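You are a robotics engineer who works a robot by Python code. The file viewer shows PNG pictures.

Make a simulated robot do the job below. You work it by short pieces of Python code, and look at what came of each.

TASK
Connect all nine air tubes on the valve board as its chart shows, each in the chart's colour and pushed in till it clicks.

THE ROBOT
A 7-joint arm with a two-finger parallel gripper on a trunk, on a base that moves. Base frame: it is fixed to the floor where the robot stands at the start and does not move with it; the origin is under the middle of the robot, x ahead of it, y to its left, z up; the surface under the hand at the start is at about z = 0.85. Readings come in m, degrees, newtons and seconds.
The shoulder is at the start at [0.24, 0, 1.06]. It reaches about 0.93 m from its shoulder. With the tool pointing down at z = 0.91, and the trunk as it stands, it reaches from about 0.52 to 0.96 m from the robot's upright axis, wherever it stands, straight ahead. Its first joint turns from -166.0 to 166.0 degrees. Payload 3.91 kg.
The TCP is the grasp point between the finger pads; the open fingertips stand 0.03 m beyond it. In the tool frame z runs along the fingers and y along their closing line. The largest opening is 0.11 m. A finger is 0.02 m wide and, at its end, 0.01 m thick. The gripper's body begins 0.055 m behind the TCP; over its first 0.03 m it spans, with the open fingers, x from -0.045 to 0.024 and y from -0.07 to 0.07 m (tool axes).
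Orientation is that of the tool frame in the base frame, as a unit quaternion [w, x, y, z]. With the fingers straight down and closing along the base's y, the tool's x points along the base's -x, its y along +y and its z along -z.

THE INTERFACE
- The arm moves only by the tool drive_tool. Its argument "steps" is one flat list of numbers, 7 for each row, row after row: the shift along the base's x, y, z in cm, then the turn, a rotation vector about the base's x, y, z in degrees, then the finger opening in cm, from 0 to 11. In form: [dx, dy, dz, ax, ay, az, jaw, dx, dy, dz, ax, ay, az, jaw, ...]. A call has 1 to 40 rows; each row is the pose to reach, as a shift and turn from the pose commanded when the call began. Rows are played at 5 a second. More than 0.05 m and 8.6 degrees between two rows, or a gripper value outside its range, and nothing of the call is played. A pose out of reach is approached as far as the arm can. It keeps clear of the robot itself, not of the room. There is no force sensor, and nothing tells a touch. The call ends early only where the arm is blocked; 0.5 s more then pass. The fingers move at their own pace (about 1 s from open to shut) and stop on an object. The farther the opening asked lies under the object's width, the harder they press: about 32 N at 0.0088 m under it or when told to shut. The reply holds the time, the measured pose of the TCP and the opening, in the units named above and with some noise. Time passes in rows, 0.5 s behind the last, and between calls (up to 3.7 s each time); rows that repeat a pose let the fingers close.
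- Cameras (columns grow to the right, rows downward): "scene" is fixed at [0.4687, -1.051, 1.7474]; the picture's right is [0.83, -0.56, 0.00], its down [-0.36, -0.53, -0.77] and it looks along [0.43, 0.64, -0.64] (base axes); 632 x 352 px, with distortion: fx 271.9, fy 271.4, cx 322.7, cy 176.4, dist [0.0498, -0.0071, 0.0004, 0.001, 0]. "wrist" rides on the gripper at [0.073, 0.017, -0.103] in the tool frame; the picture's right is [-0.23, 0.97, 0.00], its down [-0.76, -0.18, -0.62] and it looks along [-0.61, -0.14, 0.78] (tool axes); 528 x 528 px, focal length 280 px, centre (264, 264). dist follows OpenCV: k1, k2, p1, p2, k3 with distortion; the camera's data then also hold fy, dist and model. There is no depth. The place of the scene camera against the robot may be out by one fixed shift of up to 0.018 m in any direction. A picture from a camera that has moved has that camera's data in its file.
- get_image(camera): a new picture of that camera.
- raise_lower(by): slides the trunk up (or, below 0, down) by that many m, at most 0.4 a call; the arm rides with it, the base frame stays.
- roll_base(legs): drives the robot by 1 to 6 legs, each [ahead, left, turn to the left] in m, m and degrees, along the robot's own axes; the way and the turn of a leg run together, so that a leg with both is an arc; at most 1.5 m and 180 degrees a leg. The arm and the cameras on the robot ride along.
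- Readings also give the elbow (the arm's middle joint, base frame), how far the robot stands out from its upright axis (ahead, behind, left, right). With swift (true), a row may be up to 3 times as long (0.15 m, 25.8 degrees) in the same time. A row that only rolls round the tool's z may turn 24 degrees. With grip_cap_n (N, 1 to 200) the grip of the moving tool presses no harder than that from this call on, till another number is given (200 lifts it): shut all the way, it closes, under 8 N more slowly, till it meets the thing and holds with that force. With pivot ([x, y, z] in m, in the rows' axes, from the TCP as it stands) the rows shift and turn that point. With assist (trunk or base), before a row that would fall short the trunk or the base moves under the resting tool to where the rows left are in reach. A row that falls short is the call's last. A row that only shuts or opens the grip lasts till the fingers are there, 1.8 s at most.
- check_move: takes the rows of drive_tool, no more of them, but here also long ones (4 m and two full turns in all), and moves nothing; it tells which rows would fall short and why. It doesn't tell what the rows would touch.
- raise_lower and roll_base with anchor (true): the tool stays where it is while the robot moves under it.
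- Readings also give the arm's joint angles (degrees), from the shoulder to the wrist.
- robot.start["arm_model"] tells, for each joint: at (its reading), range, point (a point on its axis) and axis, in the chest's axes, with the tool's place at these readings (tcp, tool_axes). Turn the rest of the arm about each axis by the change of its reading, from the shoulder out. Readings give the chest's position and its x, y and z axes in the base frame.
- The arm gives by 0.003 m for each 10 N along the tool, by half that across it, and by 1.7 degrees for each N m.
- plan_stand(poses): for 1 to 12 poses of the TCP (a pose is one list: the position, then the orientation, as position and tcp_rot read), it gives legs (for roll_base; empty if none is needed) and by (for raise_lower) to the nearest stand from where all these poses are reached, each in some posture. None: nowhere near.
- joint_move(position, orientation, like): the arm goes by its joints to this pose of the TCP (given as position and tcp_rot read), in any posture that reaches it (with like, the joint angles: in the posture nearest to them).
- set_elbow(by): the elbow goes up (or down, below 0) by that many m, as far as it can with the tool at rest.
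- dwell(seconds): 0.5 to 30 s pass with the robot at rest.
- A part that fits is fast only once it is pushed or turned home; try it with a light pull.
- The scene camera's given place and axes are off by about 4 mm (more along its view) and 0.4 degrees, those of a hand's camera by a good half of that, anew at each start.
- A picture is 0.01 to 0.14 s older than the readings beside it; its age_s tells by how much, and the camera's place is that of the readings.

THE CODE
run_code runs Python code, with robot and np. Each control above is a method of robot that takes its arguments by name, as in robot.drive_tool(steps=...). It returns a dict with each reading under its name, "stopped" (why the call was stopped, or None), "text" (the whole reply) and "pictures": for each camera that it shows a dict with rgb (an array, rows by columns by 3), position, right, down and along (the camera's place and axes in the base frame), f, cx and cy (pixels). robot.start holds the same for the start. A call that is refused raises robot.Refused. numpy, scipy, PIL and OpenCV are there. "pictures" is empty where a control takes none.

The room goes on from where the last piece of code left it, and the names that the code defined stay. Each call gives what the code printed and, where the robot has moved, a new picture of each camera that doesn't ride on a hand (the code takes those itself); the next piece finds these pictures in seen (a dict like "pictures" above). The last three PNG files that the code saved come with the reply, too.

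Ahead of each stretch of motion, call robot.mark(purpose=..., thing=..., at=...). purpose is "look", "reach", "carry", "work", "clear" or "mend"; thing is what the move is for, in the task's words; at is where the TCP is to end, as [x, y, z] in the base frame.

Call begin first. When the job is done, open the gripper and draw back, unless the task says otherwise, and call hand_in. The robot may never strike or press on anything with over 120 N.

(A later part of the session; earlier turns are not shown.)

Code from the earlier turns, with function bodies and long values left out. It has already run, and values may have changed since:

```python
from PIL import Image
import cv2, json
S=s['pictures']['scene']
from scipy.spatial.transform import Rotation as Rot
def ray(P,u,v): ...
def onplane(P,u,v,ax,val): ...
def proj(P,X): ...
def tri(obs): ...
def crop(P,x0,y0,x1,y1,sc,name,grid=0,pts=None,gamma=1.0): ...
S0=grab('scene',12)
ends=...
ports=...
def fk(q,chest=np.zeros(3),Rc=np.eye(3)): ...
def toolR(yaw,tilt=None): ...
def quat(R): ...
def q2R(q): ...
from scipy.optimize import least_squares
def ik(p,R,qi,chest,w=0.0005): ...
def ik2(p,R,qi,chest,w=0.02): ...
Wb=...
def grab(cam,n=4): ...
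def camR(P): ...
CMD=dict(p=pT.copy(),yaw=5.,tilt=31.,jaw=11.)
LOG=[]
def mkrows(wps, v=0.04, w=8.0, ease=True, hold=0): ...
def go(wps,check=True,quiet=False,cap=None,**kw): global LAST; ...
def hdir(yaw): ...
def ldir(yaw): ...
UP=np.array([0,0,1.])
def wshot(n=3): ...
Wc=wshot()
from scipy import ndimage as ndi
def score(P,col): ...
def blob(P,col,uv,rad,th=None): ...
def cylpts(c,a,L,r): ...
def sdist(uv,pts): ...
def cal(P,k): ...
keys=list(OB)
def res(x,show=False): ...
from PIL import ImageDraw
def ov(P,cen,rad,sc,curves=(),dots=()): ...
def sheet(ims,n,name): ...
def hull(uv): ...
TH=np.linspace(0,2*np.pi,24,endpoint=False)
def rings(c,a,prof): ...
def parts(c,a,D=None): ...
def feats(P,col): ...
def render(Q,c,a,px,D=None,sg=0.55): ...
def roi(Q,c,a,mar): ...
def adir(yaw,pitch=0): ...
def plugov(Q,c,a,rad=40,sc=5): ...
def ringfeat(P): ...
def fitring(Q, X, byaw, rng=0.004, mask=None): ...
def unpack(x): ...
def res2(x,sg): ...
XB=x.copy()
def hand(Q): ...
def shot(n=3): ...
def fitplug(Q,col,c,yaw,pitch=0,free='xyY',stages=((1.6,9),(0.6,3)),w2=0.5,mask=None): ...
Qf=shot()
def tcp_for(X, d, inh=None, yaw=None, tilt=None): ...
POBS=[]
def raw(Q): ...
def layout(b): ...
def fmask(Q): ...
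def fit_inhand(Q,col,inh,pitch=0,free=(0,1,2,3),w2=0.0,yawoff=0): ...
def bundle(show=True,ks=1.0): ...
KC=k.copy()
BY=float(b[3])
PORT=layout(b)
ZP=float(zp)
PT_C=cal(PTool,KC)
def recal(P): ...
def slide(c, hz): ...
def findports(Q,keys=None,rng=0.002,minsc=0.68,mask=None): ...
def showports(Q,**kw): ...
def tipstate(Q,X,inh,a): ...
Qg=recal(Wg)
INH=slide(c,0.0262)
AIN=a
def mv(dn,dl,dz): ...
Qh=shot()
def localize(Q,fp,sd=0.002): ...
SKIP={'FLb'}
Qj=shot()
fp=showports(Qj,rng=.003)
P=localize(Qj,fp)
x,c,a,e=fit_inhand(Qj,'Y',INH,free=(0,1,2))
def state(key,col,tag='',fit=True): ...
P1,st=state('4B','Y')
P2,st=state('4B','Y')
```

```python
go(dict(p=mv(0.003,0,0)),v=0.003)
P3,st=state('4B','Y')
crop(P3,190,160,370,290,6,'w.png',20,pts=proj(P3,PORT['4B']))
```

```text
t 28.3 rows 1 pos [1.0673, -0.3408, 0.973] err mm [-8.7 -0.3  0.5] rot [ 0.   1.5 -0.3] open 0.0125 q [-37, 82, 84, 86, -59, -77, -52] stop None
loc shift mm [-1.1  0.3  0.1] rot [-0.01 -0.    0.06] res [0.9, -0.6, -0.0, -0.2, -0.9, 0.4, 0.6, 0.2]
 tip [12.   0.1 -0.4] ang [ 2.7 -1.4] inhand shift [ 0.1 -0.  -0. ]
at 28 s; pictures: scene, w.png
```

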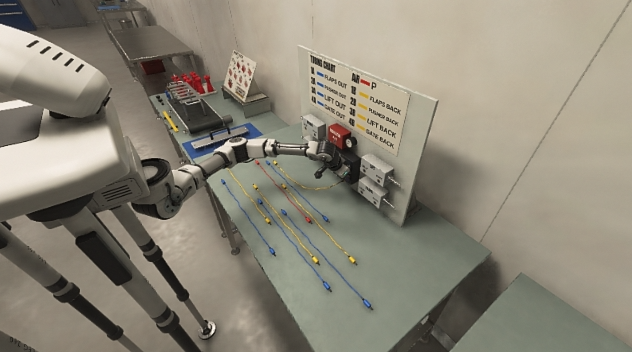

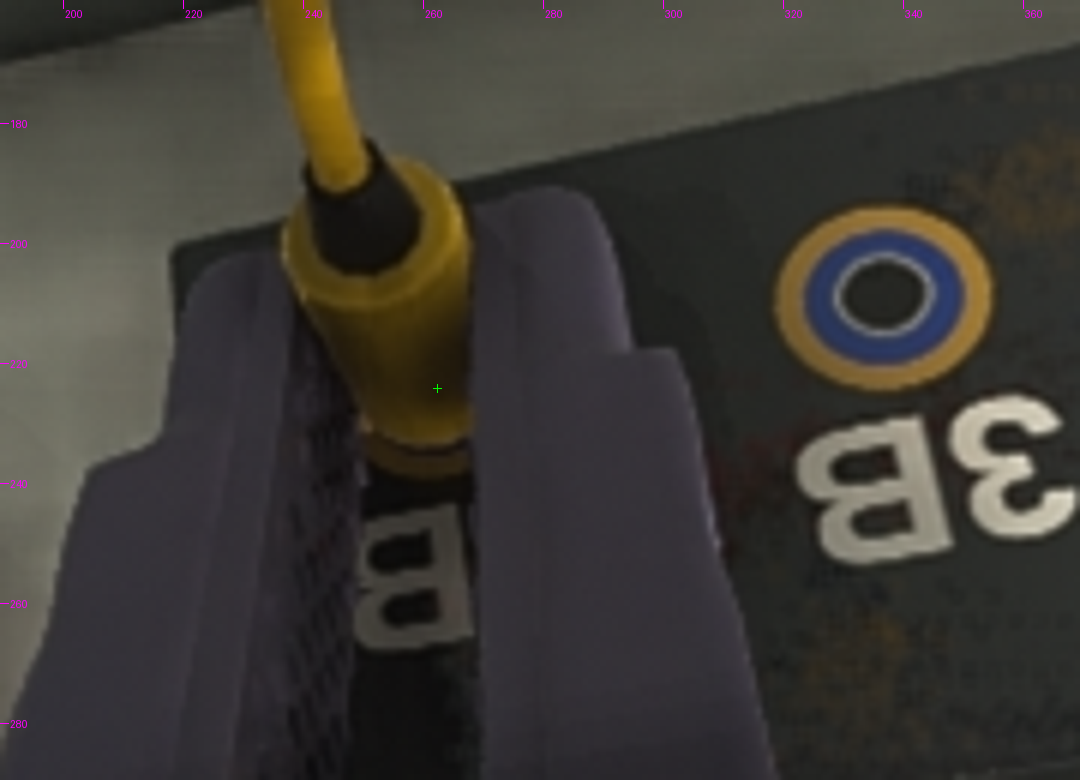

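```python
go(dict(p=mv(-0.0135,0,0)),v=0.006)
P4,st=state('4B','Y')
crop(P4,190,160,370,290,6,'w.png',20,pts=proj(P4,PORT['4B']))
```

```text
t 29.2 rows 4 pos [1.0664, -0.3421, 0.973] err mm [ 3.9 -0.9  0.5] rot [-0.  -0.2 -0.4] open 0.0125 q [-38, 83, 84, 88, -58, -76, -54] stop None
loc shift mm [ 0.1 -0.  -0.8] rot [-0.04 -0.    0.06] res [0.5, -0.8, -0.1, -0.4, -0.6, 0.4, 0.6, 0.5]
 tip [11.9 -0.  -0.2] ang [2.7 0.3] inhand shift [-0.  0. -0.]
at 29 s; pictures: scene, w.png
```

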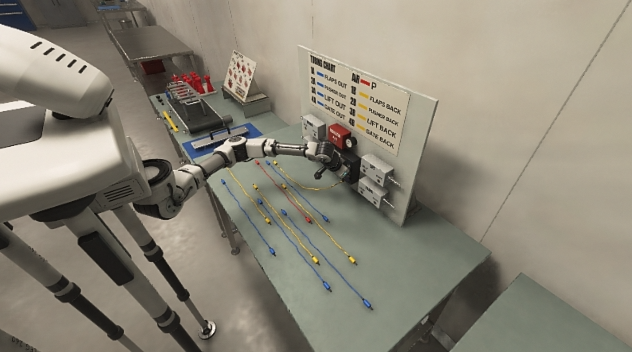

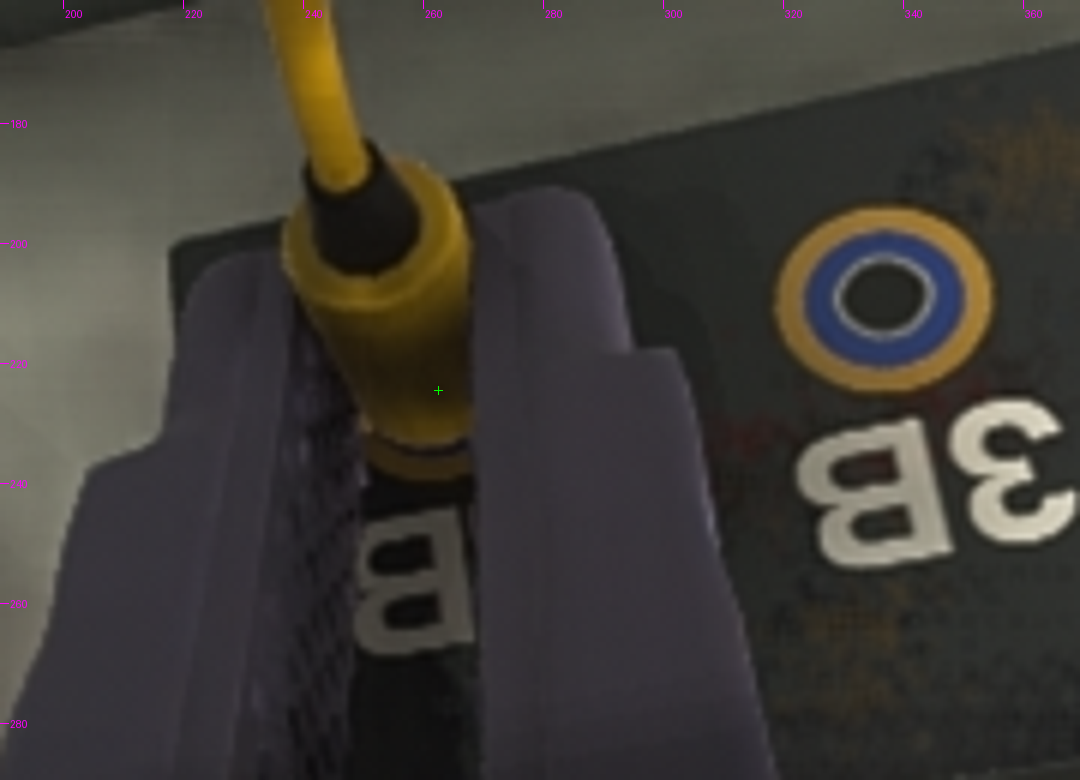

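```python
S1=grab('scene',6)
# align scene camera to the hand-camera frame using known ports and plugs
known=[(PORT[k],ports[k]) for k in ['P','1A','2A','3A','4A','1B','2B','3B','4B','AIR','GAo','GAb','FLo','FLb']]
for i,key in enumerate(keys):
    a,b_=ends[key[:-1]][0 if key[-1]=='l' else 1]; known.append((np.array([XB[13+3*i],XB[14+3*i],ZP]),(180+a/4-.5,30+b_/4-.5)))
def scal(P,d):
    Q=dict(P); Q['position']=P['position']+d[:3]; Q['right'],Q['down'],Q['along']=(Rot.from_rotvec(d[3:]).as_matrix()@camR(P)).T; return Q
o=least_squares(lambda d:np.r_[np.concatenate([proj(scal(S0,d),X)[0]-u for X,u in known])/0.3,d[:3]/.01,d[3:]/.008],np.zeros(6),loss='soft_l1'); SD=o.x; print(SD,np.abs(o.fun).mean()*.3)
def sshot(n=6): return scal(grab('scene',n),SD)
S0c=scal(S0,SD)
for k in ['LIo','LIb','PUo','PUb']:
    d=ray(S0c,*ports[k]); n=hdir(BY); X=S0c['position']+d*((PORT['FLo']-S0c['position'])@n)/(d@n); print(k,np.round(X,4),np.round(PORT[k],4))
def topview(S,name,x0=.58,x1=1.14,y0=-.85,y1=.35,res=.001,z=None,pts=()):
    xs=np.arange(x1,x0,-res); ys=np.arange(y1,y0,-res); Y,X=np.meshgrid(ys,xs)
    uv=proj(S,np.stack([X.ravel(),Y.ravel(),np.full(X.size,z or ZP)],1)).astype(np.float32)
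    im=Image.fromarray(cv2.remap(S['rgb'],uv[:,0].reshape(X.shape),uv[:,1].reshape(X.shape),cv2.INTER_CUBIC)); d=ImageDraw.Draw(im)
    for x in np.arange(np.ceil(x0*20)/20,x1,.05): d.line([(0,(x1-x)/res),(10,(x1-x)/res)],fill=(255,0,255)); d.text((12,(x1-x)/res-5),f'{x:.2f}',fill=(255,0,255))
    for y in np.arange(np.ceil(y0*20)/20,y1,.05): d.line([((y1-y)/res,0),((y1-y)/res,10)],fill=(255,0,255)); d.text(((y1-y)/res-12,12),f'{y:.2f}',fill=(255,0,255))
    for p in pts: u,v=(y1-p[1])/res,(x1-p[0])/res; d.ellipse([u-3,v-3,u+3,v+3],outline=(0,255,0))
    if name: im.save(name)
    return im
S1=scal(S1,SD); topview(S1,'s.png'); crop(S1,210,110,400,260,6,'s2.png',20)
E0={k:[onplane(S0c,180+a/4-.5,30+b/4-.5,2,ZP) for a,b in v] for k,v in ends.items()}
print({k:np.round(v,3)[:,:2].tolist() for k,v in E0.items()})
```

```text
[ 0.00434545 -0.0106112   0.00164936 -0.0036701   0.00205888 -0.00206174] 0.18545078553228247
LIo [ 1.096  -0.4333  1.053 ] [ 1.0962 -0.4361  1.0461]
LIb [ 1.1003 -0.5127  1.0517] [ 1.1004 -0.5155  1.0461]
PUo [ 1.0735 -0.0105  1.0549] [ 1.0733 -0.0069  1.0461]
PUb [ 1.0775 -0.0857  1.0542] [ 1.0776 -0.0862  1.0461]
{'B1': [[0.632, 0.068], [0.656, -0.439]], 'Y1': [[0.683, 0.213], [0.706, -0.291]], 'B2': [[0.725, -0.165], [0.75, -0.671]], 'Y2': [[0.748, -0.058], [0.772, -0.563]], 'B3': [[0.786, -0.286], [0.826, -0.792]], 'R': [[0.834, 0.12], [0.852, -0.383]], 'Y3': [[0.866, -0.132], [0.887, -0.639]], 'B4': [[0.88, 0.081], [0.919, -0.418]], 'Y4': [[0.916, 0.252], [0.944, -0.254]]}
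at 29 s; pictures: s.png, s2.png
```

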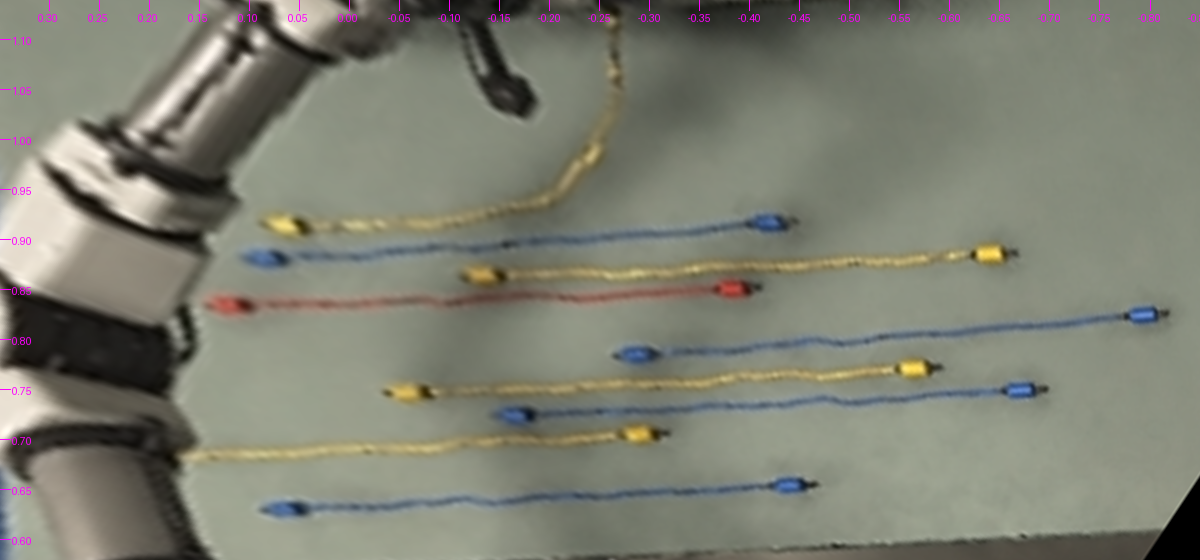

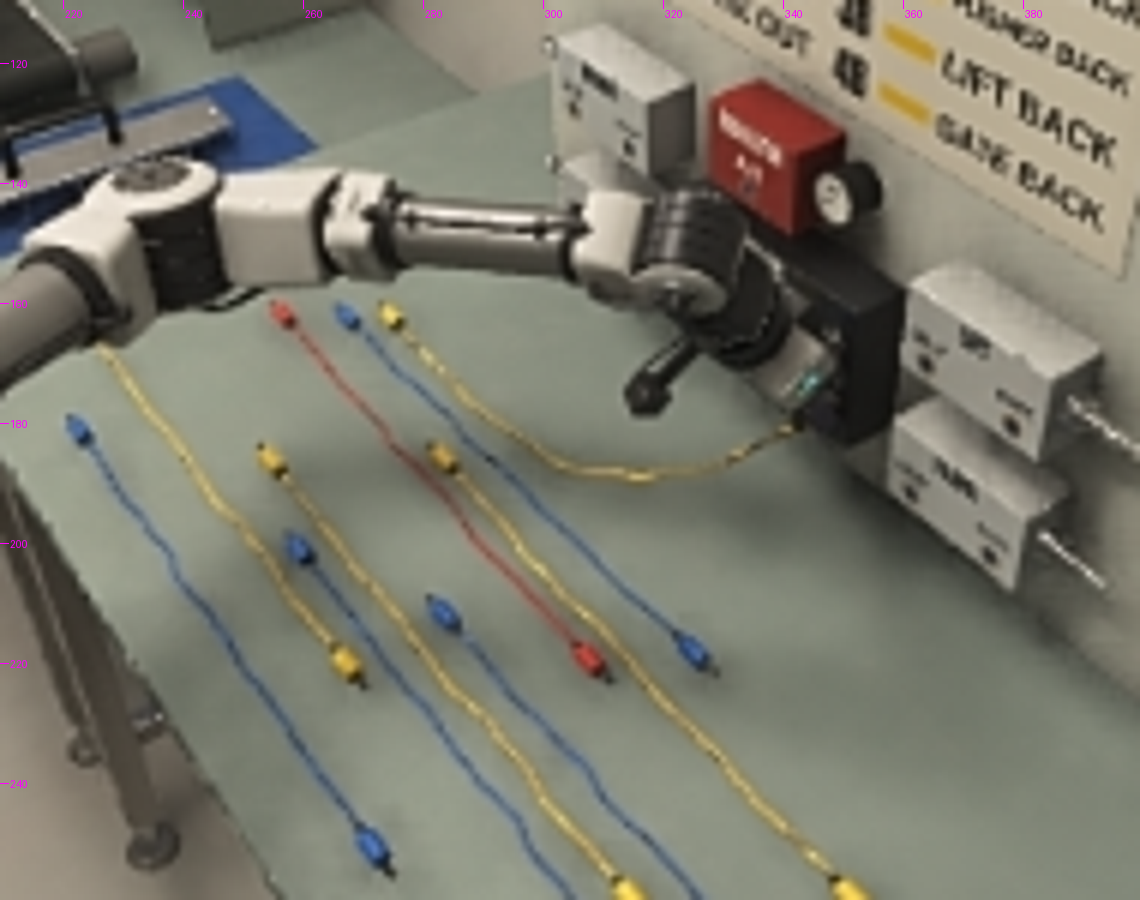

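```python
PN=['1A','2A','3A','4A','1B','2B','3B','4B','P','AIR','FLo','FLb','GAo','GAb','LIo','LIb','PUo','PUb']
PRI={k:PORT[k].copy() for k in PN}
for k in ['LIo','LIb','PUo','PUb']:
    d=ray(S0c,*ports[k]); n=hdir(BY); PRI[k]=S0c['position']+d*((PORT['FLo']-S0c['position'])@n)/(d@n); PORT[k]=PRI[k].copy()
VIEWS=[(cal(Wb,KC),{k:u for P,k,u,w in POBS if P is Wb}),(cal(Wc,KC),{k:u for P,k,u,w in POBS if P is Wc})]
def addview(Q,fp): VIEWS.append(({k:v for k,v in Q.items() if k!='rgb'},{k:v[1] for k,v in fp.items()}))
for Q in (Qg,Qh,Qj): addview(Q,findports(Q,rng=.003))
def rebundle(show=True):
    from scipy.sparse import lil_matrix
    nv=len(VIEWS); npn=len(PN)
    def f(x):
        X={k:PRI[k]+x[3*i:3*i+3] for i,k in enumerate(PN)}; by=BY0+x[3*npn]*1000; n=hdir(by); e=ldir(by); out=[]
        for j,(Q,ob) in enumerate(VIEWS):
            d=x[3*npn+1+6*j:3*npn+7+6*j]; P=scal(Q,d); ks=list(ob); U=np.array([ob[k] for k in ks])
            out+=[((proj(P,np.array([X[k] for k in ks]))-U)/(0.2+0.0015*np.linalg.norm(U-264,axis=1))[:,None]).ravel(),d[:3]/.001,d[3:]/.001]
        out.append([(X[k]-X['4B'])@n/(.0002 if k in PN[:9] else .001) for k in PN])
        for a_,b_ in [('FLo','FLb'),('GAo','GAb'),('LIo','LIb'),('PUo','PUb')]: out.append([(X[a_]-X[b_])@n/.0002,(X[a_]-X[b_])[2]/.0002])
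        for l in (['4B','3B','2B','1B'],['4A','3A','2A','1A','P']):
            for i in range(1,len(l)): out.append([((X[l[i]]-X[l[i-1]])-(X['3B']-X['4B']))@e/.0001,(X[l[i]]-X[l[0]])[2]/.0001])
        out.append([(X['4A']-X['4B'])@e/.0001]); out.append(x[:3*npn]/.004)
        return np.concatenate(out)
    x0=np.zeros(3*npn+1+6*nv); x0[:3*npn]=np.concatenate([PORT[k]-PRI[k] for k in PN])
    o=least_squares(f,x0,x_scale=.001,loss='soft_l1',f_scale=2,max_nfev=15)
    for i,k in enumerate(PN): PORT[k]=PRI[k]+o.x[3*i:3*i+3]
    global BY; BY=BY0+o.x[3*npn]*1000
    if show: print('BY',round(BY,2),'cost',round(o.cost,1),{k:np.round([(v-PORT['4B'])@hdir(BY)*1000,(v-PORT['4B'])@ldir(BY)*1000,(v-PORT['4B'])[2]*1000],1).tolist() for k,v in PORT.items()},PORT['4B'])
BY0=BY; rebundle(); SKIP=set()
P=localize(P4,findports(P4,rng=.003)); print(tipstate(P,PORT['4B'],INH,AIN))

GH,GZ=0.0112,0.0250
def leave(relax=0.0035):
    n=hdir(BY); p=CMD['p']+n*relax
    return p,[dict(p=p-n*0.022+UP*0.026,v=0.02)]
def release(relax=0.0035):
    robot.mark(purpose='clear',thing='plug',at=[float(x) for x in CMD['p']-hdir(BY)*0.02+UP*0.026])
    go(dict(p=CMD['p']+hdir(BY)*relax,jaw=2.3),hold=1,quiet=True)
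def above(C,yaw,h=0.025): return C-hdir(yaw)*GH+UP*(GZ+h)
C=np.array([0.915,0.066,ZP]); yw=85.
release()
print(LAST['opening'])
robot.mark(purpose='reach',thing='free end of the yellow tube',at=[float(x) for x in above(C,yw,0)])
p=CMD['p'].copy()
go([dict(p=p-hdir(BY)*0.025+UP*0.03,v=0.025),dict(p=np.array([0.96,-0.14,1.0]),yaw=45,jaw=2.8),dict(p=above(C,yw,0.06),yaw=yw),dict(p=above(C,yw),v=0.025)])
Qa=shot(); C2,yw2,_,e=fitplug(Qa,'Y',C,yw,w2=0.15,stages=((3,16),(1.4,8),(0.6,3))); print(C2,yw2,e,Qa['hp']-CMD['p'])
plugov(Qa,C2,hdir(yw2),110,4).save('w.png')
```

```text
BY 2.86 cost 7.1 {'1B': [0.1, 119.1, -0.0], '1A': [-0.0, 119.2, 55.8], '2B': [-0.0, 79.4, 0.0], '2A': [-0.0, 79.5, 55.8], '3B': [-0.1, 39.7, -0.0], '3A': [0.0, 39.7, 55.8], '4B': [0.0, 0.0, 0.0], '4A': [0.0, 0.0, 55.8], 'P': [-0.0, 159.0, 55.8], 'AIR': [-0.0, 99.5, 146.4], 'FLo': [-0.1, -95.2, -13.0], 'FLb': [-0.1, -175.6, -13.0], 'GAb': [0.0, 253.9, -13.5], 'GAo': [-0.0, 333.8, -13.5], 'LIo': [0.1, -93.2, 106.2], 'LIb': [0.1, -172.7, 106.2], 'PUb': [-0.0, 254.9, 108.4], 'PUo': [-0.0, 330.2, 108.4]} [ 1.09041552 -0.34024172  0.94614578]
loc shift mm [ 0.5 -0.4 -0. ] rot [-0.01 -0.    0.01] res [0.1, -0.2, -0.0, -0.1, -0.1, 0.1, 0.1, 0.1]
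(array([ 1.21434364e-02, -5.54699857e-05, -2.93899789e-04]), array([2.67616647, 0.2733536 ]))
0.0232
t 34.0 rows 18 pos [0.9135, 0.0548, 0.9042] err mm [-0.5 -0.  -0.5] rot [-0.2 -0.  -0.1] open 0.0272 q [-69, 78, 88, 87, -47, -97, -100] stop None
[0.91709047 0.06709169 0.85469608] 89.45713563913732 0.19187555668012987 [ 5.30412843e-04  2.96959451e-05 -2.74051447e-04]
at 34 s; pictures: scene, w.png
```

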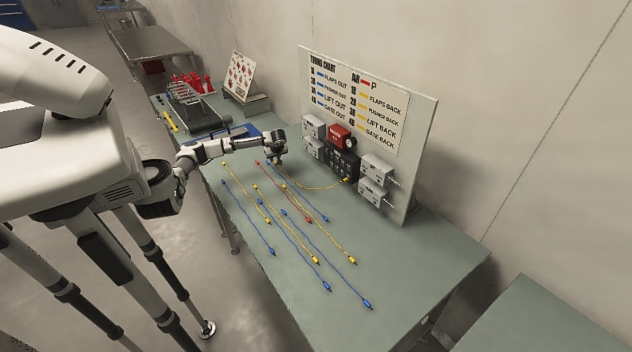

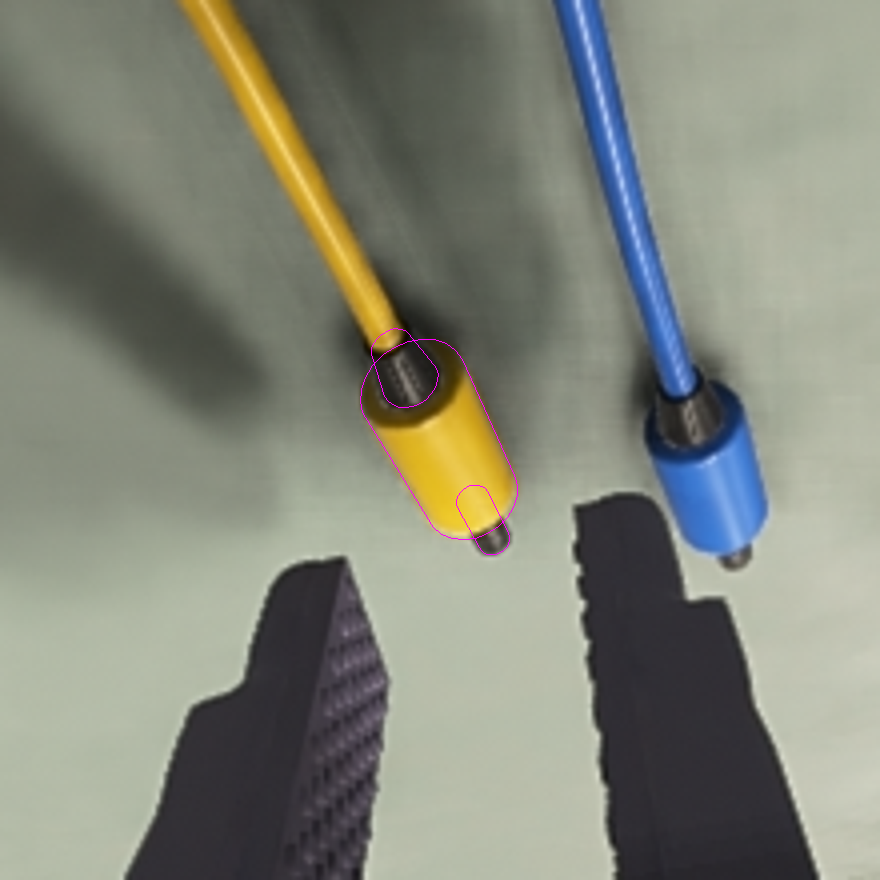

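```python
ZG=0.8790
def grasp(Q,C,yaw,col,zg=None):
    pg=C-hdir(yaw)*GH-(Q['hp']-CMD['p']); pg[2]=zg or ZG
    go([dict(p=pg+UP*0.007,yaw=yaw),dict(p=pg,v=0.007)],v=0.014)
    go(dict(jaw=0.))
    G=shot(); x,c,a,e=fit_inhand(G,col,INH0,free=(0,1,2)); x4=fit_inhand(G,col,c,free=(0,1,2,3,4))[0]
    print('hand z by cam',round(G['hp'][2],4),'inh',np.round(c,4),'slid',np.round(slide(c,0.0262),4),'pitch,yaw',np.round(x4[3:],1),'e',round(e,2))
    return G,c,a
INH0=INH.copy()
G,c,a=grasp(Qa,C2,yw2,'Y')
sheet([plugov(dict(PT_C,rgb=G['rgb']),c,a,40,7),plugov(dict(PT_C,rgb=Qf['rgb']),INH0,AIN,40,7)],2,'w.png')
```

```text
t 35.1 rows 4 pos [0.9161, 0.0564, 0.8811] err mm [-0.4  0.5  2.1] rot [-0.  -0.2 -0.1] open 0.0271 q [-68, 75, 89, 84, -45, -97, -104] stop None
t 36.1 rows 1 pos [0.9152, 0.0558, 0.8809] err mm [-1.3 -0.1  1.9] rot [0.3 0.1 0.1] open 0.0126 q [-67, 75, 89, 84, -45, -98, -104] stop None
hand z by cam 0.8805 inh [ 0.0039 -0.0001  0.0282] slid [ 0.0038 -0.0001  0.0283] pitch,yaw [-1.  -0.1] e 0.23
at 36 s; pictures: scene, w.png
```

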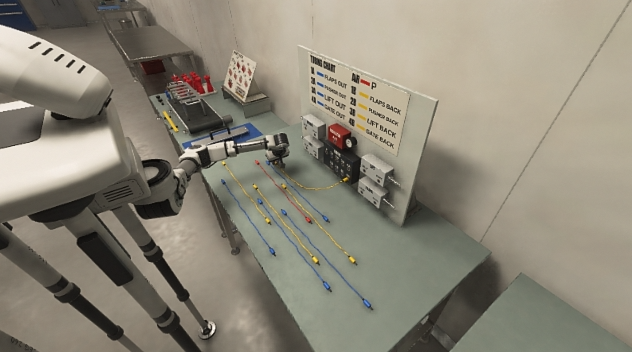

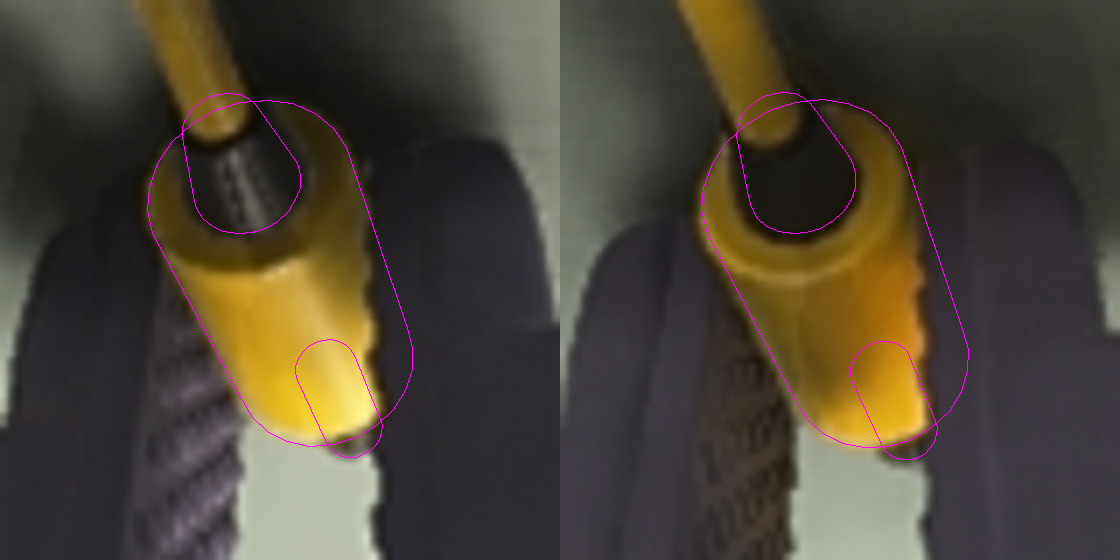

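```python
ZG=0.8800
def vismask(c,a):
    m=np.zeros((528,528),np.uint8)
    for poly in ([(220,206),(228,201),(238,200),(251,236),(246,308),(181,312),(203,236),(215,232)],[(267,194),(283,190),(293,200),(295,217),(303,217),(320,295),(270,303)],[(0,338),(30,330),(170,313),(173,306),(212,304),(280,298),(322,291),(490,265),(527,258),(527,527),(0,527)]):
        cv2.fillPoly(m,[np.array(poly,np.int32)],1)
    for k,v in parts(c,a).items(): cv2.fillConvexPoly(m,np.round(hull(proj(PT_C,v))).astype(np.int32),1)
    return cv2.dilate(m,np.ones((3,3),np.uint8))==0
DONE={'4B':'Y'}
def tubemask(Q):
    # strongly coloured tubes in front of ports are left to the score test
    return None
def findports2(Q,key,rng=.003,minsc=0.66):
    m=vismask(INH,AIN); out={}
    for k in PORT:
        if k in DONE: continue
        u=proj(Q,PORT[k])[0]
        if not(10<u[0]<518 and 10<u[1]<518) or (PORT[k]-Q['position'])@Q['along']<0.03: continue
        ring=proj(Q,PORT[k]+0.007*(np.cos(TH)[:,None]*ldir(BY)+np.sin(TH)[:,None]*UP)); ring=np.clip(np.round(ring).astype(int),0,527)
        vis=m[ring[:,1],ring[:,0]].mean()
        if vis<0.25: continue
        Y,uv,sc=fitring(Q,PORT[k],BY,rng,m)
        if sc>minsc and np.linalg.norm(Y-PORT[k])<rng*1.8: out[k]=(Y-PORT[k],uv,sc,vis)
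    return out
def localize(Q,fp,sd=0.0015,show=True):
    ks=list(fp)
    def f(d):
        P=scal(Q,d)
        return np.r_[np.concatenate([(proj(P,PORT[k])[0]-fp[k][1])/(0.2+0.002*np.linalg.norm(fp[k][1]-264)+(0.25*(1-fp[k][3]) if len(fp[k])>3 else 0)) for k in ks]),d[:3]/sd,d[3:]/0.001],P
    o=least_squares(lambda d:f(d)[0],np.zeros(6),x_scale=.001,loss='soft_l1',f_scale=1.5); P=f(o.x)[1]; P['hp'],P['hR']=hand(P)
    if show: print('  ports',{k:(round(float(v[2]),2),round(float(v[3]),2) if len(v)>3 else 1) for k,v in fp.items()},'shift',np.round((P['hp']-Q['hp'])*1000,1),'res',np.round(o.fun[:-6],1).tolist())
    return P
def state(key,col,tag='',upd=False):
    global INH
    Q=shot(); x,c,a,e=fit_inhand(Q,col,INH,free=(0,1,2)); cs=slide(c,0.0262); sh=toolR(0)@(cs-INH)
    if upd: INH=cs
    fp=findports2(Q,key); P=localize(Q,fp) if fp else Q; P['fp']=fp; P['raw']=Q
    st,an=tipstate(P,PORT[key],INH,AIN); st[0]+=sh[0]*(not upd)
    print(f'{tag} tip {np.round(st*1000,1)} ang {np.round(an,1)} inhand shift {np.round(sh*1000,1)}'); return P,st
def portview(P,key,name='w.png'):
    return crop(P,90,130,470,340,3,name,0,pts=[proj(P,PORT[k])[0] for k in PORT if (PORT[k]-P['position'])@P['along']>0.03])
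def pre(key,d=0.008,lat=0.003): return tcp_for(PORT[key],d)+ldir(BY)*lat
INH=slide(c,0.0262)
key='GAb'
robot.mark(purpose='carry',thing='yellow tube to GATE BACK',at=[float(x) for x in tcp_for(PORT[key],-0.012)])
p0=CMD['p'].copy(); pp=pre(key)
go([dict(p=p0+[0.002,-0.003,0.03],yaw=CMD['yaw']-3,v=0.025),dict(p=np.array([0.96,-0.02,0.955]),yaw=45),dict(p=pp-hdir(BY)*0.03,yaw=BY+4),dict(p=pp,yaw=BY,v=0.02)])
P,st=state(key,'Y'); portview(P,key)
```

```text
t 39.7 rows 16 pos [1.0324, -0.0856, 0.9599] err mm [-0.2  0.2  1.1] rot [-0.1 -0.1 -0. ] open 0.0126 q [-64, 82, 85, 87, -68, -67, -28] stop None
  ports {'1B': (0.79, 1.0), '2B': (0.79, 1.0), 'GAb': (0.98, 0.38), 'GAo': (0.82, 1.0)} shift [-0.8 -0.4 -0.8] res [-0.5, 1.5, 0.5, 1.1, 0.6, -1.0, -0.7, -0.5]
 tip [-9.2  2.6 -0.4] ang [2.8 0.1] inhand shift [-0.6  0.3 -0. ]
at 40 s; pictures: scene, w.png
```

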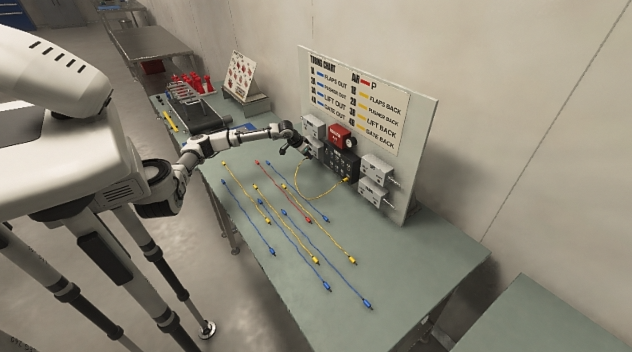

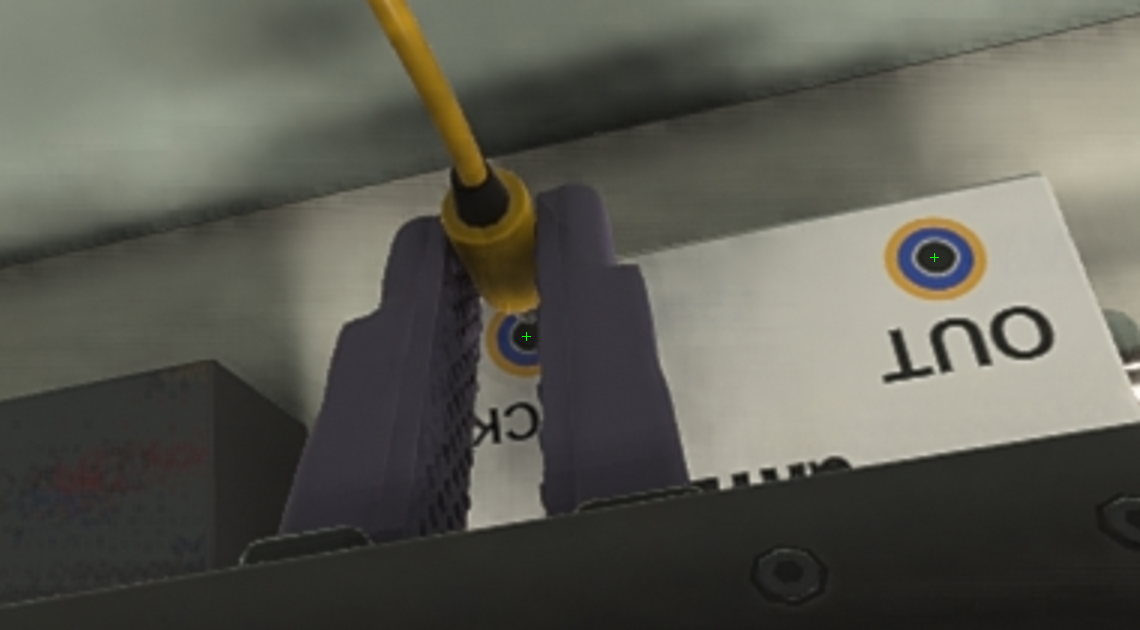

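```python
def refine(P,key):
    addview(P['raw'],{k:v for k,v in P['fp'].items()}); rebundle(False)
    P2=localize(P['raw'],P['fp']); st,an=tipstate(P2,PORT[key],INH,AIN); print('refined tip',np.round(st*1000,1)); return st
def lagn(): return (CMD['p']-np.array(LAST['position']))@hdir(BY)
def insert(key,col,st):
    robot.mark(purpose='work',thing=f'plug into port {key}',at=[float(x) for x in mv(0.012-st[0],-st[1],-st[2])])
    l0=lagn(); dz=-0.0002-st[2]
    go([dict(p=mv(-0.002-st[0],-st[1],dz),v=0.005),dict(p=mv(0.006-st[0],-st[1],dz),v=0.004)],ease=False)
    P,s=state(key,col,'entered')
    if s[0]<0.0025 or abs(s[1])>0.0015 or abs(s[2])>0.0018: portview(P,key); raise RuntimeError('not entered')
    go(dict(p=mv(0.0145,0,0)),v=0.005,ease=False)
    P,s1=state(key,col,'home')
    if s1[0]<0.0110: portview(P,key); raise RuntimeError('not home')
    go(dict(p=mv(-0.0120,0,0)),v=0.006,ease=False)
    P2,s2=state(key,col,'pulled')
    sheet([crop(P,200,170,330,280,4.5,None),crop(P2,200,170,330,280,4.5,None)],2,'w.png')
    if s2[0]<s1[0]-0.0009: raise RuntimeError('came out')
    DONE[key]=col; return P2
st=refine(P,key)
P=insert(key,'Y',st)
topview(sshot(),'s.png')
```

```text
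ports {'1B': (0.79, 1.0), '2B': (0.79, 1.0), 'GAb': (0.98, 0.38), 'GAo': (0.82, 1.0)} shift [-0.4 -0.4 -0.3] res [-0.4, 0.3, 0.4, 0.2, 0.0, -0.1, -0.1, -0.2]
refined tip [-8.1  2.7 -0.8]
t 40.8 rows 4 pos [1.0464, -0.0878, 0.9573] err mm [-0.4 -0.  -2.1] rot [0.  0.  0.1] open 0.0126 q [-62, 82, 85, 84, -68, -66, -27] stop None
  ports {'1B': (0.8, 1.0), 'GAo': (0.85, 1.0)} shift [-1.8 -0.8 -0.4] res [-0.1, 0.2, -0.0, -0.3]
entered tip [ 4.1  0.3 -1. ] ang [ 2.9 -0.1] inhand shift [-0.6  0.2  0. ]
t 41.8 rows 3 pos [1.0556, -0.0872, 0.9597] err mm [-5.7 -0.1  0.3] rot [-0.   1.   0.1] open 0.0126 q [-60, 82, 84, 81, -69, -67, -25] stop None
  ports {'1B': (0.76, 1.0), 'GAo': (0.82, 1.0)} shift [-0.3 -0.1 -0.2] res [0.0, 0.2, -0.1, -0.2]
home tip [13.2  0.4 -1.1] ang [ 2.7 -0.9] inhand shift [-0.5  0.3 -0. ]
t 42.5 rows 2 pos [1.0522, -0.0876, 0.9587] err mm [ 2.9  0.1 -0.7] rot [ 0.1 -0.6  0.1] open 0.0126 q [-61, 81, 84, 83, -67, -66, -27] stop None
  ports {'1B': (0.77, 1.0), 'GAo': (0.83, 1.0)} shift [-0.5 -1.4  0.9] res [-0.0, 0.6, -0.1, -0.3]
pulled tip [13.2  0.4 -0.9] ang [2.9 0.6] inhand shift [-0.5  0.2 -0. ]
at 42 s; pictures: scene, w.png, s.png
```

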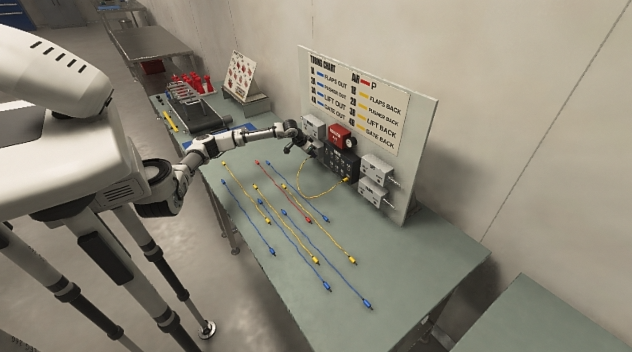

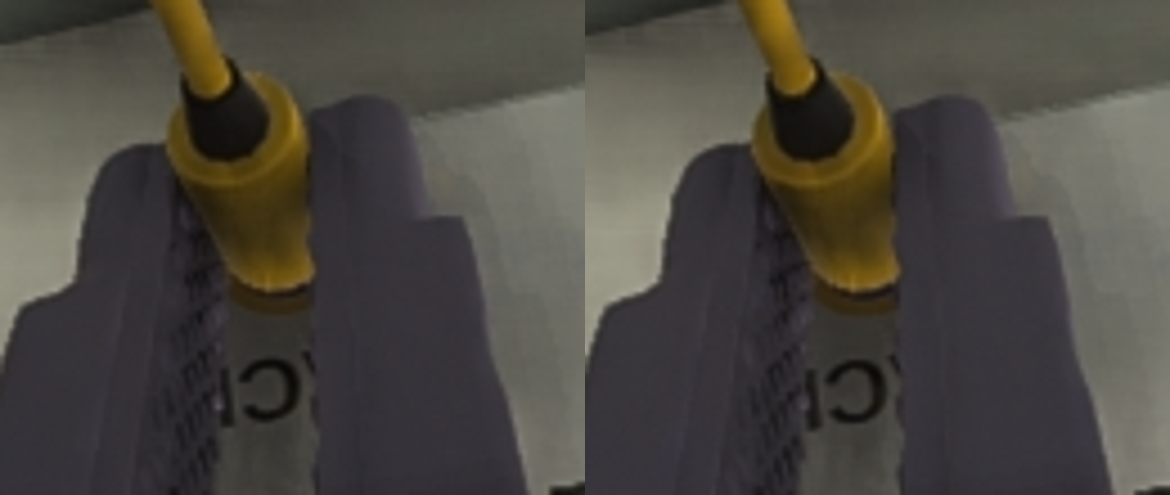

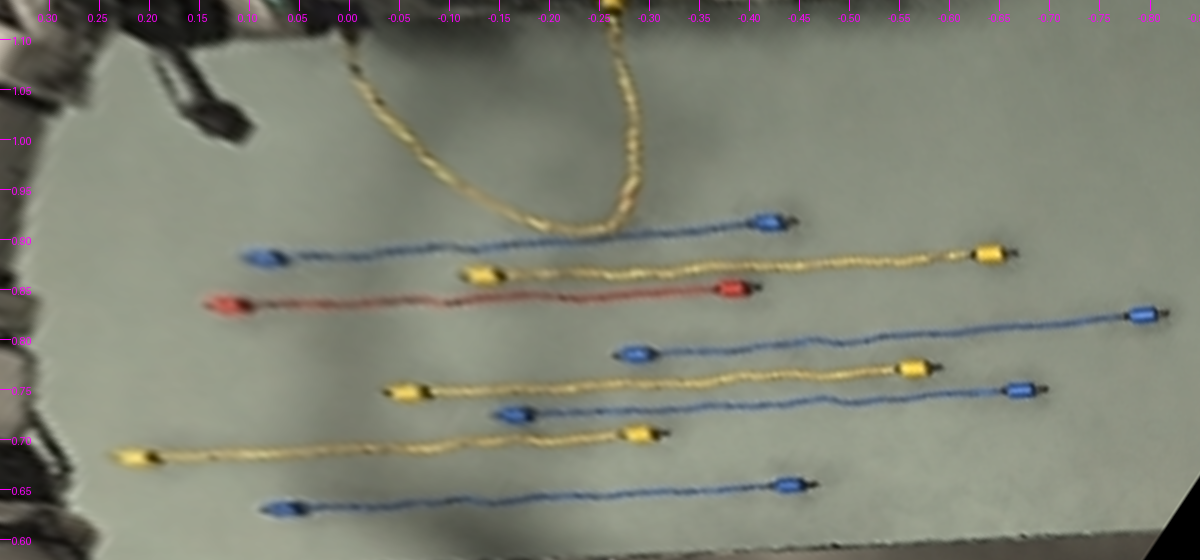

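```python
def reach(C,yaw,col,via,thing,jaw=2.8,ycmd=None):
    robot.mark(purpose='reach',thing=thing,at=[float(x) for x in above(C,yaw,0)])
    p=CMD['p'].copy(); yc=yaw if ycmd is None else ycmd
    via=[dict(v) for v in via]; via[0]['jaw']=jaw
    go([dict(p=p-hdir(BY)*0.025+UP*0.03,v=0.025)]+via+[dict(p=above(C,yc,0.065),yaw=yc),dict(p=above(C,yc),v=0.025)])
    return look(C,yaw,col)
def look(C,yaw,col):
    Q=shot(); C2,yw2,_,e=fitplug(Q,col,C,yaw,w2=0.15,stages=((3,16),(1.4,8),(0.6,3))); print('plug',np.round(C2,4),round(yw2,1),'e',round(e,2),'moved',np.round((C2-C)*1000,1))
    plugov(Q,C2,hdir(yw2),110,3).save('w.png'); return Q,C2,yw2,e
release(0.003)
Q,C,yw,e=reach(np.array([0.919,-0.418,ZP]),-86.,'B',[dict(p=np.array([0.96,-0.25,1.01]),yaw=-40)],'blue tube')
```

```text
t 47.5 rows 19 pos [0.9197, -0.4067, 0.9038] err mm [ 1.5  0.1 -0.9] rot [-0.1 -0.  -0.2] open 0.0276 q [-48, 73, 87, 98, -93, -71, 40] stop None
plug [ 0.9183 -0.4164  0.8547] -86.3 e 0.19 moved [-0.7  1.6  0. ]
at 48 s; pictures: scene, w.png
```

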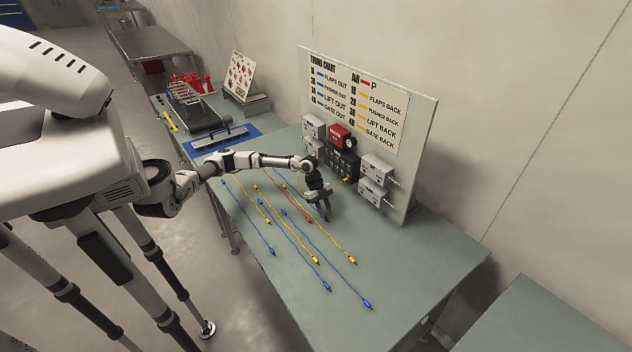

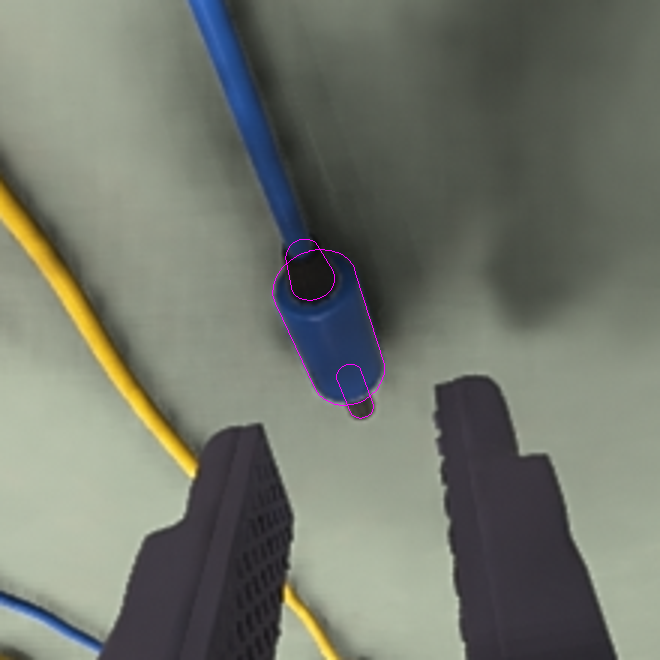

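```python
def carry(key,col,via,thing,lift=None,lat=0.003):
    robot.mark(purpose='carry',thing=thing,at=[float(x) for x in tcp_for(PORT[key],-0.012)])
    p0=CMD['p'].copy(); pp=pre(key,lat=lat); sg=np.sign(CMD['yaw']-BY)
    go([dict(p=p0+(np.array([0.002,0,0.03]) if lift is None else lift),yaw=CMD['yaw']-3*sg,v=0.025)]+via+[dict(p=pp-hdir(BY)*0.03+UP*0.003,yaw=BY+4*sg),dict(p=pp,yaw=BY,v=0.02)])
    P,st=state(key,col); portview(P,key); return P,st
G,c,a=grasp(Q,C,yw,'B'); INH=slide(c,0.0262)
assert 0.011<LAST['opening']<0.0145
key='4A'
P,st=carry(key,'B',[dict(p=np.array([0.95,-0.375,1.01]),yaw=-45)],'blue tube to port 4A',lift=np.array([-0.012,0.003,0.05]))
```

```text
t 48.7 rows 4 pos [0.9165, -0.4063, 0.8809] err mm [-0.4 -1.1  0.9] rot [-0.1 -0.   0.1] open 0.0276 q [-49, 71, 88, 98, -91, -70, 41] stop None
t 49.5 rows 1 pos [0.9161, -0.406, 0.8809] err mm [-0.8 -0.8  0.9] rot [-0.1 -0.   0.2] open 0.0123 q [-49, 71, 88, 98, -91, -70, 41] stop None
hand z by cam 0.8809 inh [0.0031 0.0002 0.0271] slid [ 0.0019 -0.0002  0.0294] pitch,yaw [-1.2 -1.1] e 0.19
t 53.6 rows 18 pos [1.044, -0.3405, 1.0278] err mm [ 0.8 -1.1 -0.4] rot [ 0.1  0.1 -0.1] open 0.0123 q [-40, 89, 83, 93, -64, -79, -56] stop None
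  ports {'1B': (0.8, 1.0), '1A': (0.78, 1.0), '2B': (0.8, 1.0), '2A': (0.78, 1.0), '3B': (0.8, 1.0), '3A': (0.78, 1.0), '4A': (0.97, 0.38), 'FLo': (0.85, 1.0), 'FLb': (0.84, 1.0)} shift [-0.3  0.2 -0.3] res [-0.2, -0.6, 0.1, -0.0, -0.3, -0.5, -0.2, 0.3, -0.2, -0.4, -0.4, 0.7, 3.5, -1.2, -0.4, 0.8, -0.2, 1.1]
 tip [-8.   2.9 -0.4] ang [ 2.6 -0.1] inhand shift [-0.2  0.3  0. ]
at 54 s; pictures: scene, w.png
```

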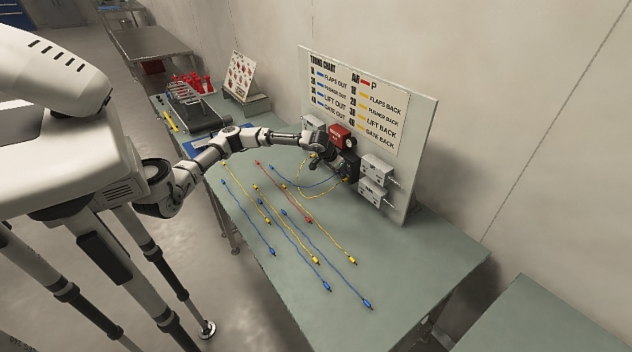

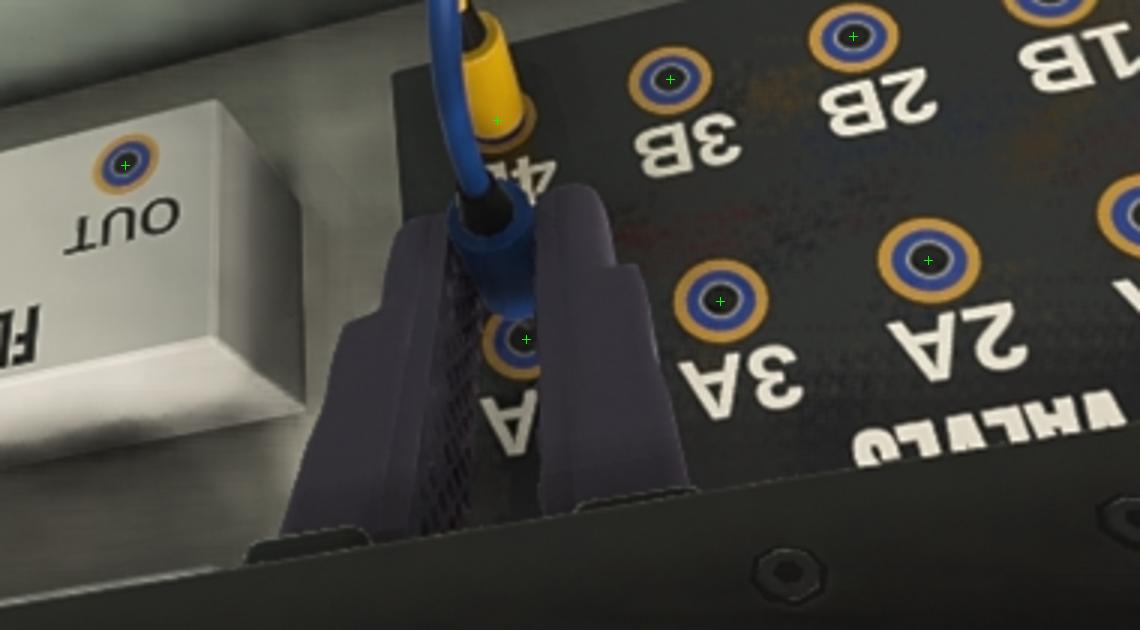

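```python
RG=np.arange(0,.0101,.0002)
def profile(Q,X):
    f=ringfeat(Q); out=[]
    for r_ in RG:
        uv=proj(Q,X+r_*(np.cos(TH)[:,None]*ldir(BY)+np.sin(TH)[:,None]*UP)); out.append(ndi.map_coordinates(f,[uv[:,1],uv[:,0]],order=1).mean())
    return np.array(out)
Qw=recal(LOG[-9]) if False else None
prof={'dark':profile(P['raw'],PORT['3A']+P['fp']['3A'][0])}
for L_ in LOG[::-1]:
    if abs(L_['cmd']['p'][1]+0.0858)<0.002 and L_['cmd']['p'][0]<1.04 and L_['cmd']['p'][0]>1.02:
        Qw=recal(L_); Y,uv,sc=fitring(Qw,PORT['GAo'],BY,.003); prof['white']=profile(Qw,Y); break
print({k:np.round(v[::2],2).tolist() for k,v in prof.items()})
from scipy.optimize import minimize
def fitring(Q,X,byaw,rng=0.004,mask=None):
    f=ringfeat(Q); e1=ldir(byaw); g=np.arange(-.0095,.0096,.0004); A,B=np.meshgrid(g,g); rr=np.hypot(A,B)
    lat=(X-PORT['4B'])@e1; kind='dark' if -0.03<lat<0.2 else 'white'
    m=rr<(.0080 if (kind=='dark' and X[2]>1.06) else .0098); A,B,rr=A[m],B[m],rr[m]
    T=np.interp(rr,RG,prof[kind]); mf=None if mask is None else mask.astype(float)
    def cost(d):
        uv=proj(Q,X+np.outer(A+d[0],e1)+np.outer(B+d[1],UP)); v=ndi.map_coordinates(f,[uv[:,1],uv[:,0]],order=1,mode='nearest')
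        w=np.ones(len(v)) if mf is None else ndi.map_coordinates(mf,[uv[:,1],uv[:,0]],order=1,mode='constant')
        if w.sum()<250: return 0
        vm=v-(w*v).sum()/w.sum(); tm=T-(w*T).sum()/w.sum()
        return -(w*vm*tm).sum()/np.sqrt((w*vm*vm).sum()*(w*tm*tm).sum()+1e-12)
    gs=np.arange(-rng,rng+1e-6,.001); best=min([(cost((a,b)),a,b) for a in gs for b in gs])
    o=minimize(lambda d:cost(d/1000),np.array(best[1:])*1000,method='Nelder-Mead',options=dict(xatol=.01,fatol=1e-5,initial_simplex=np.array(best[1:])*1000+np.array([[0,0],[.4,0],[0,.4]])))
    Y=X+e1*o.x[0]/1000+UP*o.x[1]/1000
    return Y,proj(Q,Y)[0],-o.fun
_f2=findports2
def findports2(Q,key,rng=.003,minsc=0.88): return _f2(Q,key,rng,minsc)
# redo the GATE BACK view with the better template
DONE.pop('GAb'); fpw=findports2(Qw,'GAb'); DONE['GAb']='Y'; localize(Qw,fpw); VIEWS.pop(); addview(Qw,fpw)
P['fp']=findports2(P['raw'],key); st=refine(P,key); rebundle()
P=insert(key,'B',st)
S=sshot(); topview(S,'s.png')
```

```text
{'dark': [0.0, 0.01, 0.02, 0.02, 0.03, 0.04, 0.05, 0.03, -0.0, -0.06, -0.15, -0.27, -0.37, -0.42, -0.4, -0.28, -0.06, 0.19, 0.36, 0.47, 0.51, 0.49, 0.45, 0.41, 0.31, 0.19], 'white': [0.05, 0.04, 0.04, 0.04, 0.04, 0.05, 0.06, 0.05, 0.01, -0.06, -0.16, -0.29, -0.4, -0.44, -0.42, -0.29, -0.04, 0.22, 0.39, 0.49, 0.51, 0.45, 0.33, 0.21, 0.13, 0.09]}
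  ports {'1B': (0.99, 1.0), '2B': (0.98, 1.0), 'GAb': (0.99, 0.38), 'GAo': (1.0, 1.0)} shift [-0.3 -0.7 -0.2] res [0.1, -0.0, 0.7, -0.1, -1.7, 0.6, 0.8, -0.7]
  ports {'1B': (0.99, 1.0), '1A': (1.0, 1.0), '2B': (0.99, 1.0), '2A': (1.0, 1.0), '3B': (0.99, 1.0), '3A': (1.0, 1.0), '4A': (1.0, 0.38), 'FLo': (0.96, 1.0), 'FLb': (0.93, 1.0)} shift [-0.3  0.1 -0.2] res [-0.2, -0.4, -0.1, -0.2, -0.1, -0.4, -0.1, -0.1, 0.1, -0.3, -0.0, 0.1, 0.3, 0.2, -0.1, 0.4, 0.1, 0.6]
refined tip [-7.7  2.9 -0.2]
BY 2.72 cost 10.4 {'1B': [0.1, 119.4, -0.0], '1A': [-0.0, 119.5, 55.8], '2B': [-0.0, 79.6, 0.0], '2A': [-0.0, 79.6, 55.8], '3B': [-0.1, 39.8, 0.0], '3A': [0.0, 39.8, 55.8], '4B': [0.0, 0.0, 0.0], '4A': [-0.0, -0.0, 55.8], 'P': [-0.0, 159.3, 55.8], 'AIR': [-0.0, 99.6, 146.6], 'FLo': [-0.3, -94.8, -12.7], 'FLb': [-0.3, -174.8, -12.7], 'GAb': [-0.1, 254.5, -13.1], 'GAo': [-0.1, 334.1, -13.0], 'LIo': [0.1, -93.1, 106.2], 'LIb': [0.1, -172.6, 106.2], 'PUb': [-0.1, 255.0, 108.4], 'PUo': [-0.1, 330.3, 108.4]} [ 1.09051194 -0.34034626  0.94614474]
t 55.1 rows 4 pos [1.0559, -0.3413, 1.028] err mm [-1.1  0.3 -0.2] rot [ 0.   0.5 -0.4] open 0.0123 q [-38, 89, 83, 89, -64, -78, -54] stop None
  ports {'1B': (0.99, 1.0), '1A': (0.99, 1.0), '2B': (0.99, 1.0), '2A': (1.0, 1.0), '3B': (0.99, 1.0), '3A': (0.99, 1.0), 'FLo': (0.96, 1.0), 'FLb': (0.94, 1.0)} shift [0.  0.5 0.5] res [-0.1, -0.2, 0.1, -0.1, 0.1, -0.2, -0.1, -0.0, 0.1, -0.1, -0.1, 0.1, -0.0, 0.2, 0.1, 0.4]
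entered tip [ 4.7 -0.2 -0.4] ang [ 2.6 -0.3] inhand shift [0.1 0.4 0. ]
t 56.2 rows 3 pos [1.0659, -0.3424, 1.028] err mm [-5.6 -1.5 -0.2] rot [ 0.1  1.  -0.2] open 0.0123 q [-37, 89, 83, 86, -65, -78, -52] stop None
  ports {'1B': (0.99, 1.0), '1A': (0.99, 1.0), '2B': (0.99, 1.0), '2A': (0.99, 1.0), '3B': (0.99, 1.0), '3A': (0.99, 1.0), 'FLo': (0.96, 1.0), 'FLb': (0.93, 1.0)} shift [ 0.3  0.2 -0.3] res [0.1, -0.3, -0.0, -0.0, 0.1, -0.3, -0.1, 0.1, 0.2, -0.3, -0.3, 0.2, 0.1, 0.1, 0.3, 0.3]
home tip [14.6 -0.3 -0.4] ang [ 2.6 -0.9] inhand shift [-0.5  0.4  0. ]
t 57.2 rows 3 pos [1.0642, -0.3421, 1.0273] err mm [ 4.7 -0.6 -0.9] rot [-0.1 -0.6 -0.3] open 0.0123 q [-38, 89, 83, 88, -64, -77, -54] stop None
  ports {'1B': (0.99, 1.0), '1A': (0.99, 1.0), '2B': (0.99, 1.0), '2A': (0.99, 1.0), '3B': (0.99, 1.0), '3A': (0.99, 1.0), 'FLo': (0.97, 1.0), 'FLb': (0.94, 1.0)} shift [ 0.6 -0.3  1.1] res [0.0, -0.0, -0.1, 0.2, 0.1, -0.1, -0.2, 0.2, 0.2, -0.2, -0.1, 0.1, -0.0, -0.1, 0.0, 0.0]
pulled tip [13.  -0.2 -0.3] ang [2.5 0.6] inhand shift [-0.1  0.4  0. ]
Traceback (most recent call last):
  File "code35", line 35, in <module>
    P=insert(key,'B',st)
  File "code32", line 18, in insert
    if s2[0]<s1[0]-0.0009: raise RuntimeError('came out')
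                           ^^^^^^^^^^^^^^^^^^^^^^^^^^^^^^
RuntimeError: came out
at 57 s; pictures: scene, w.png
```

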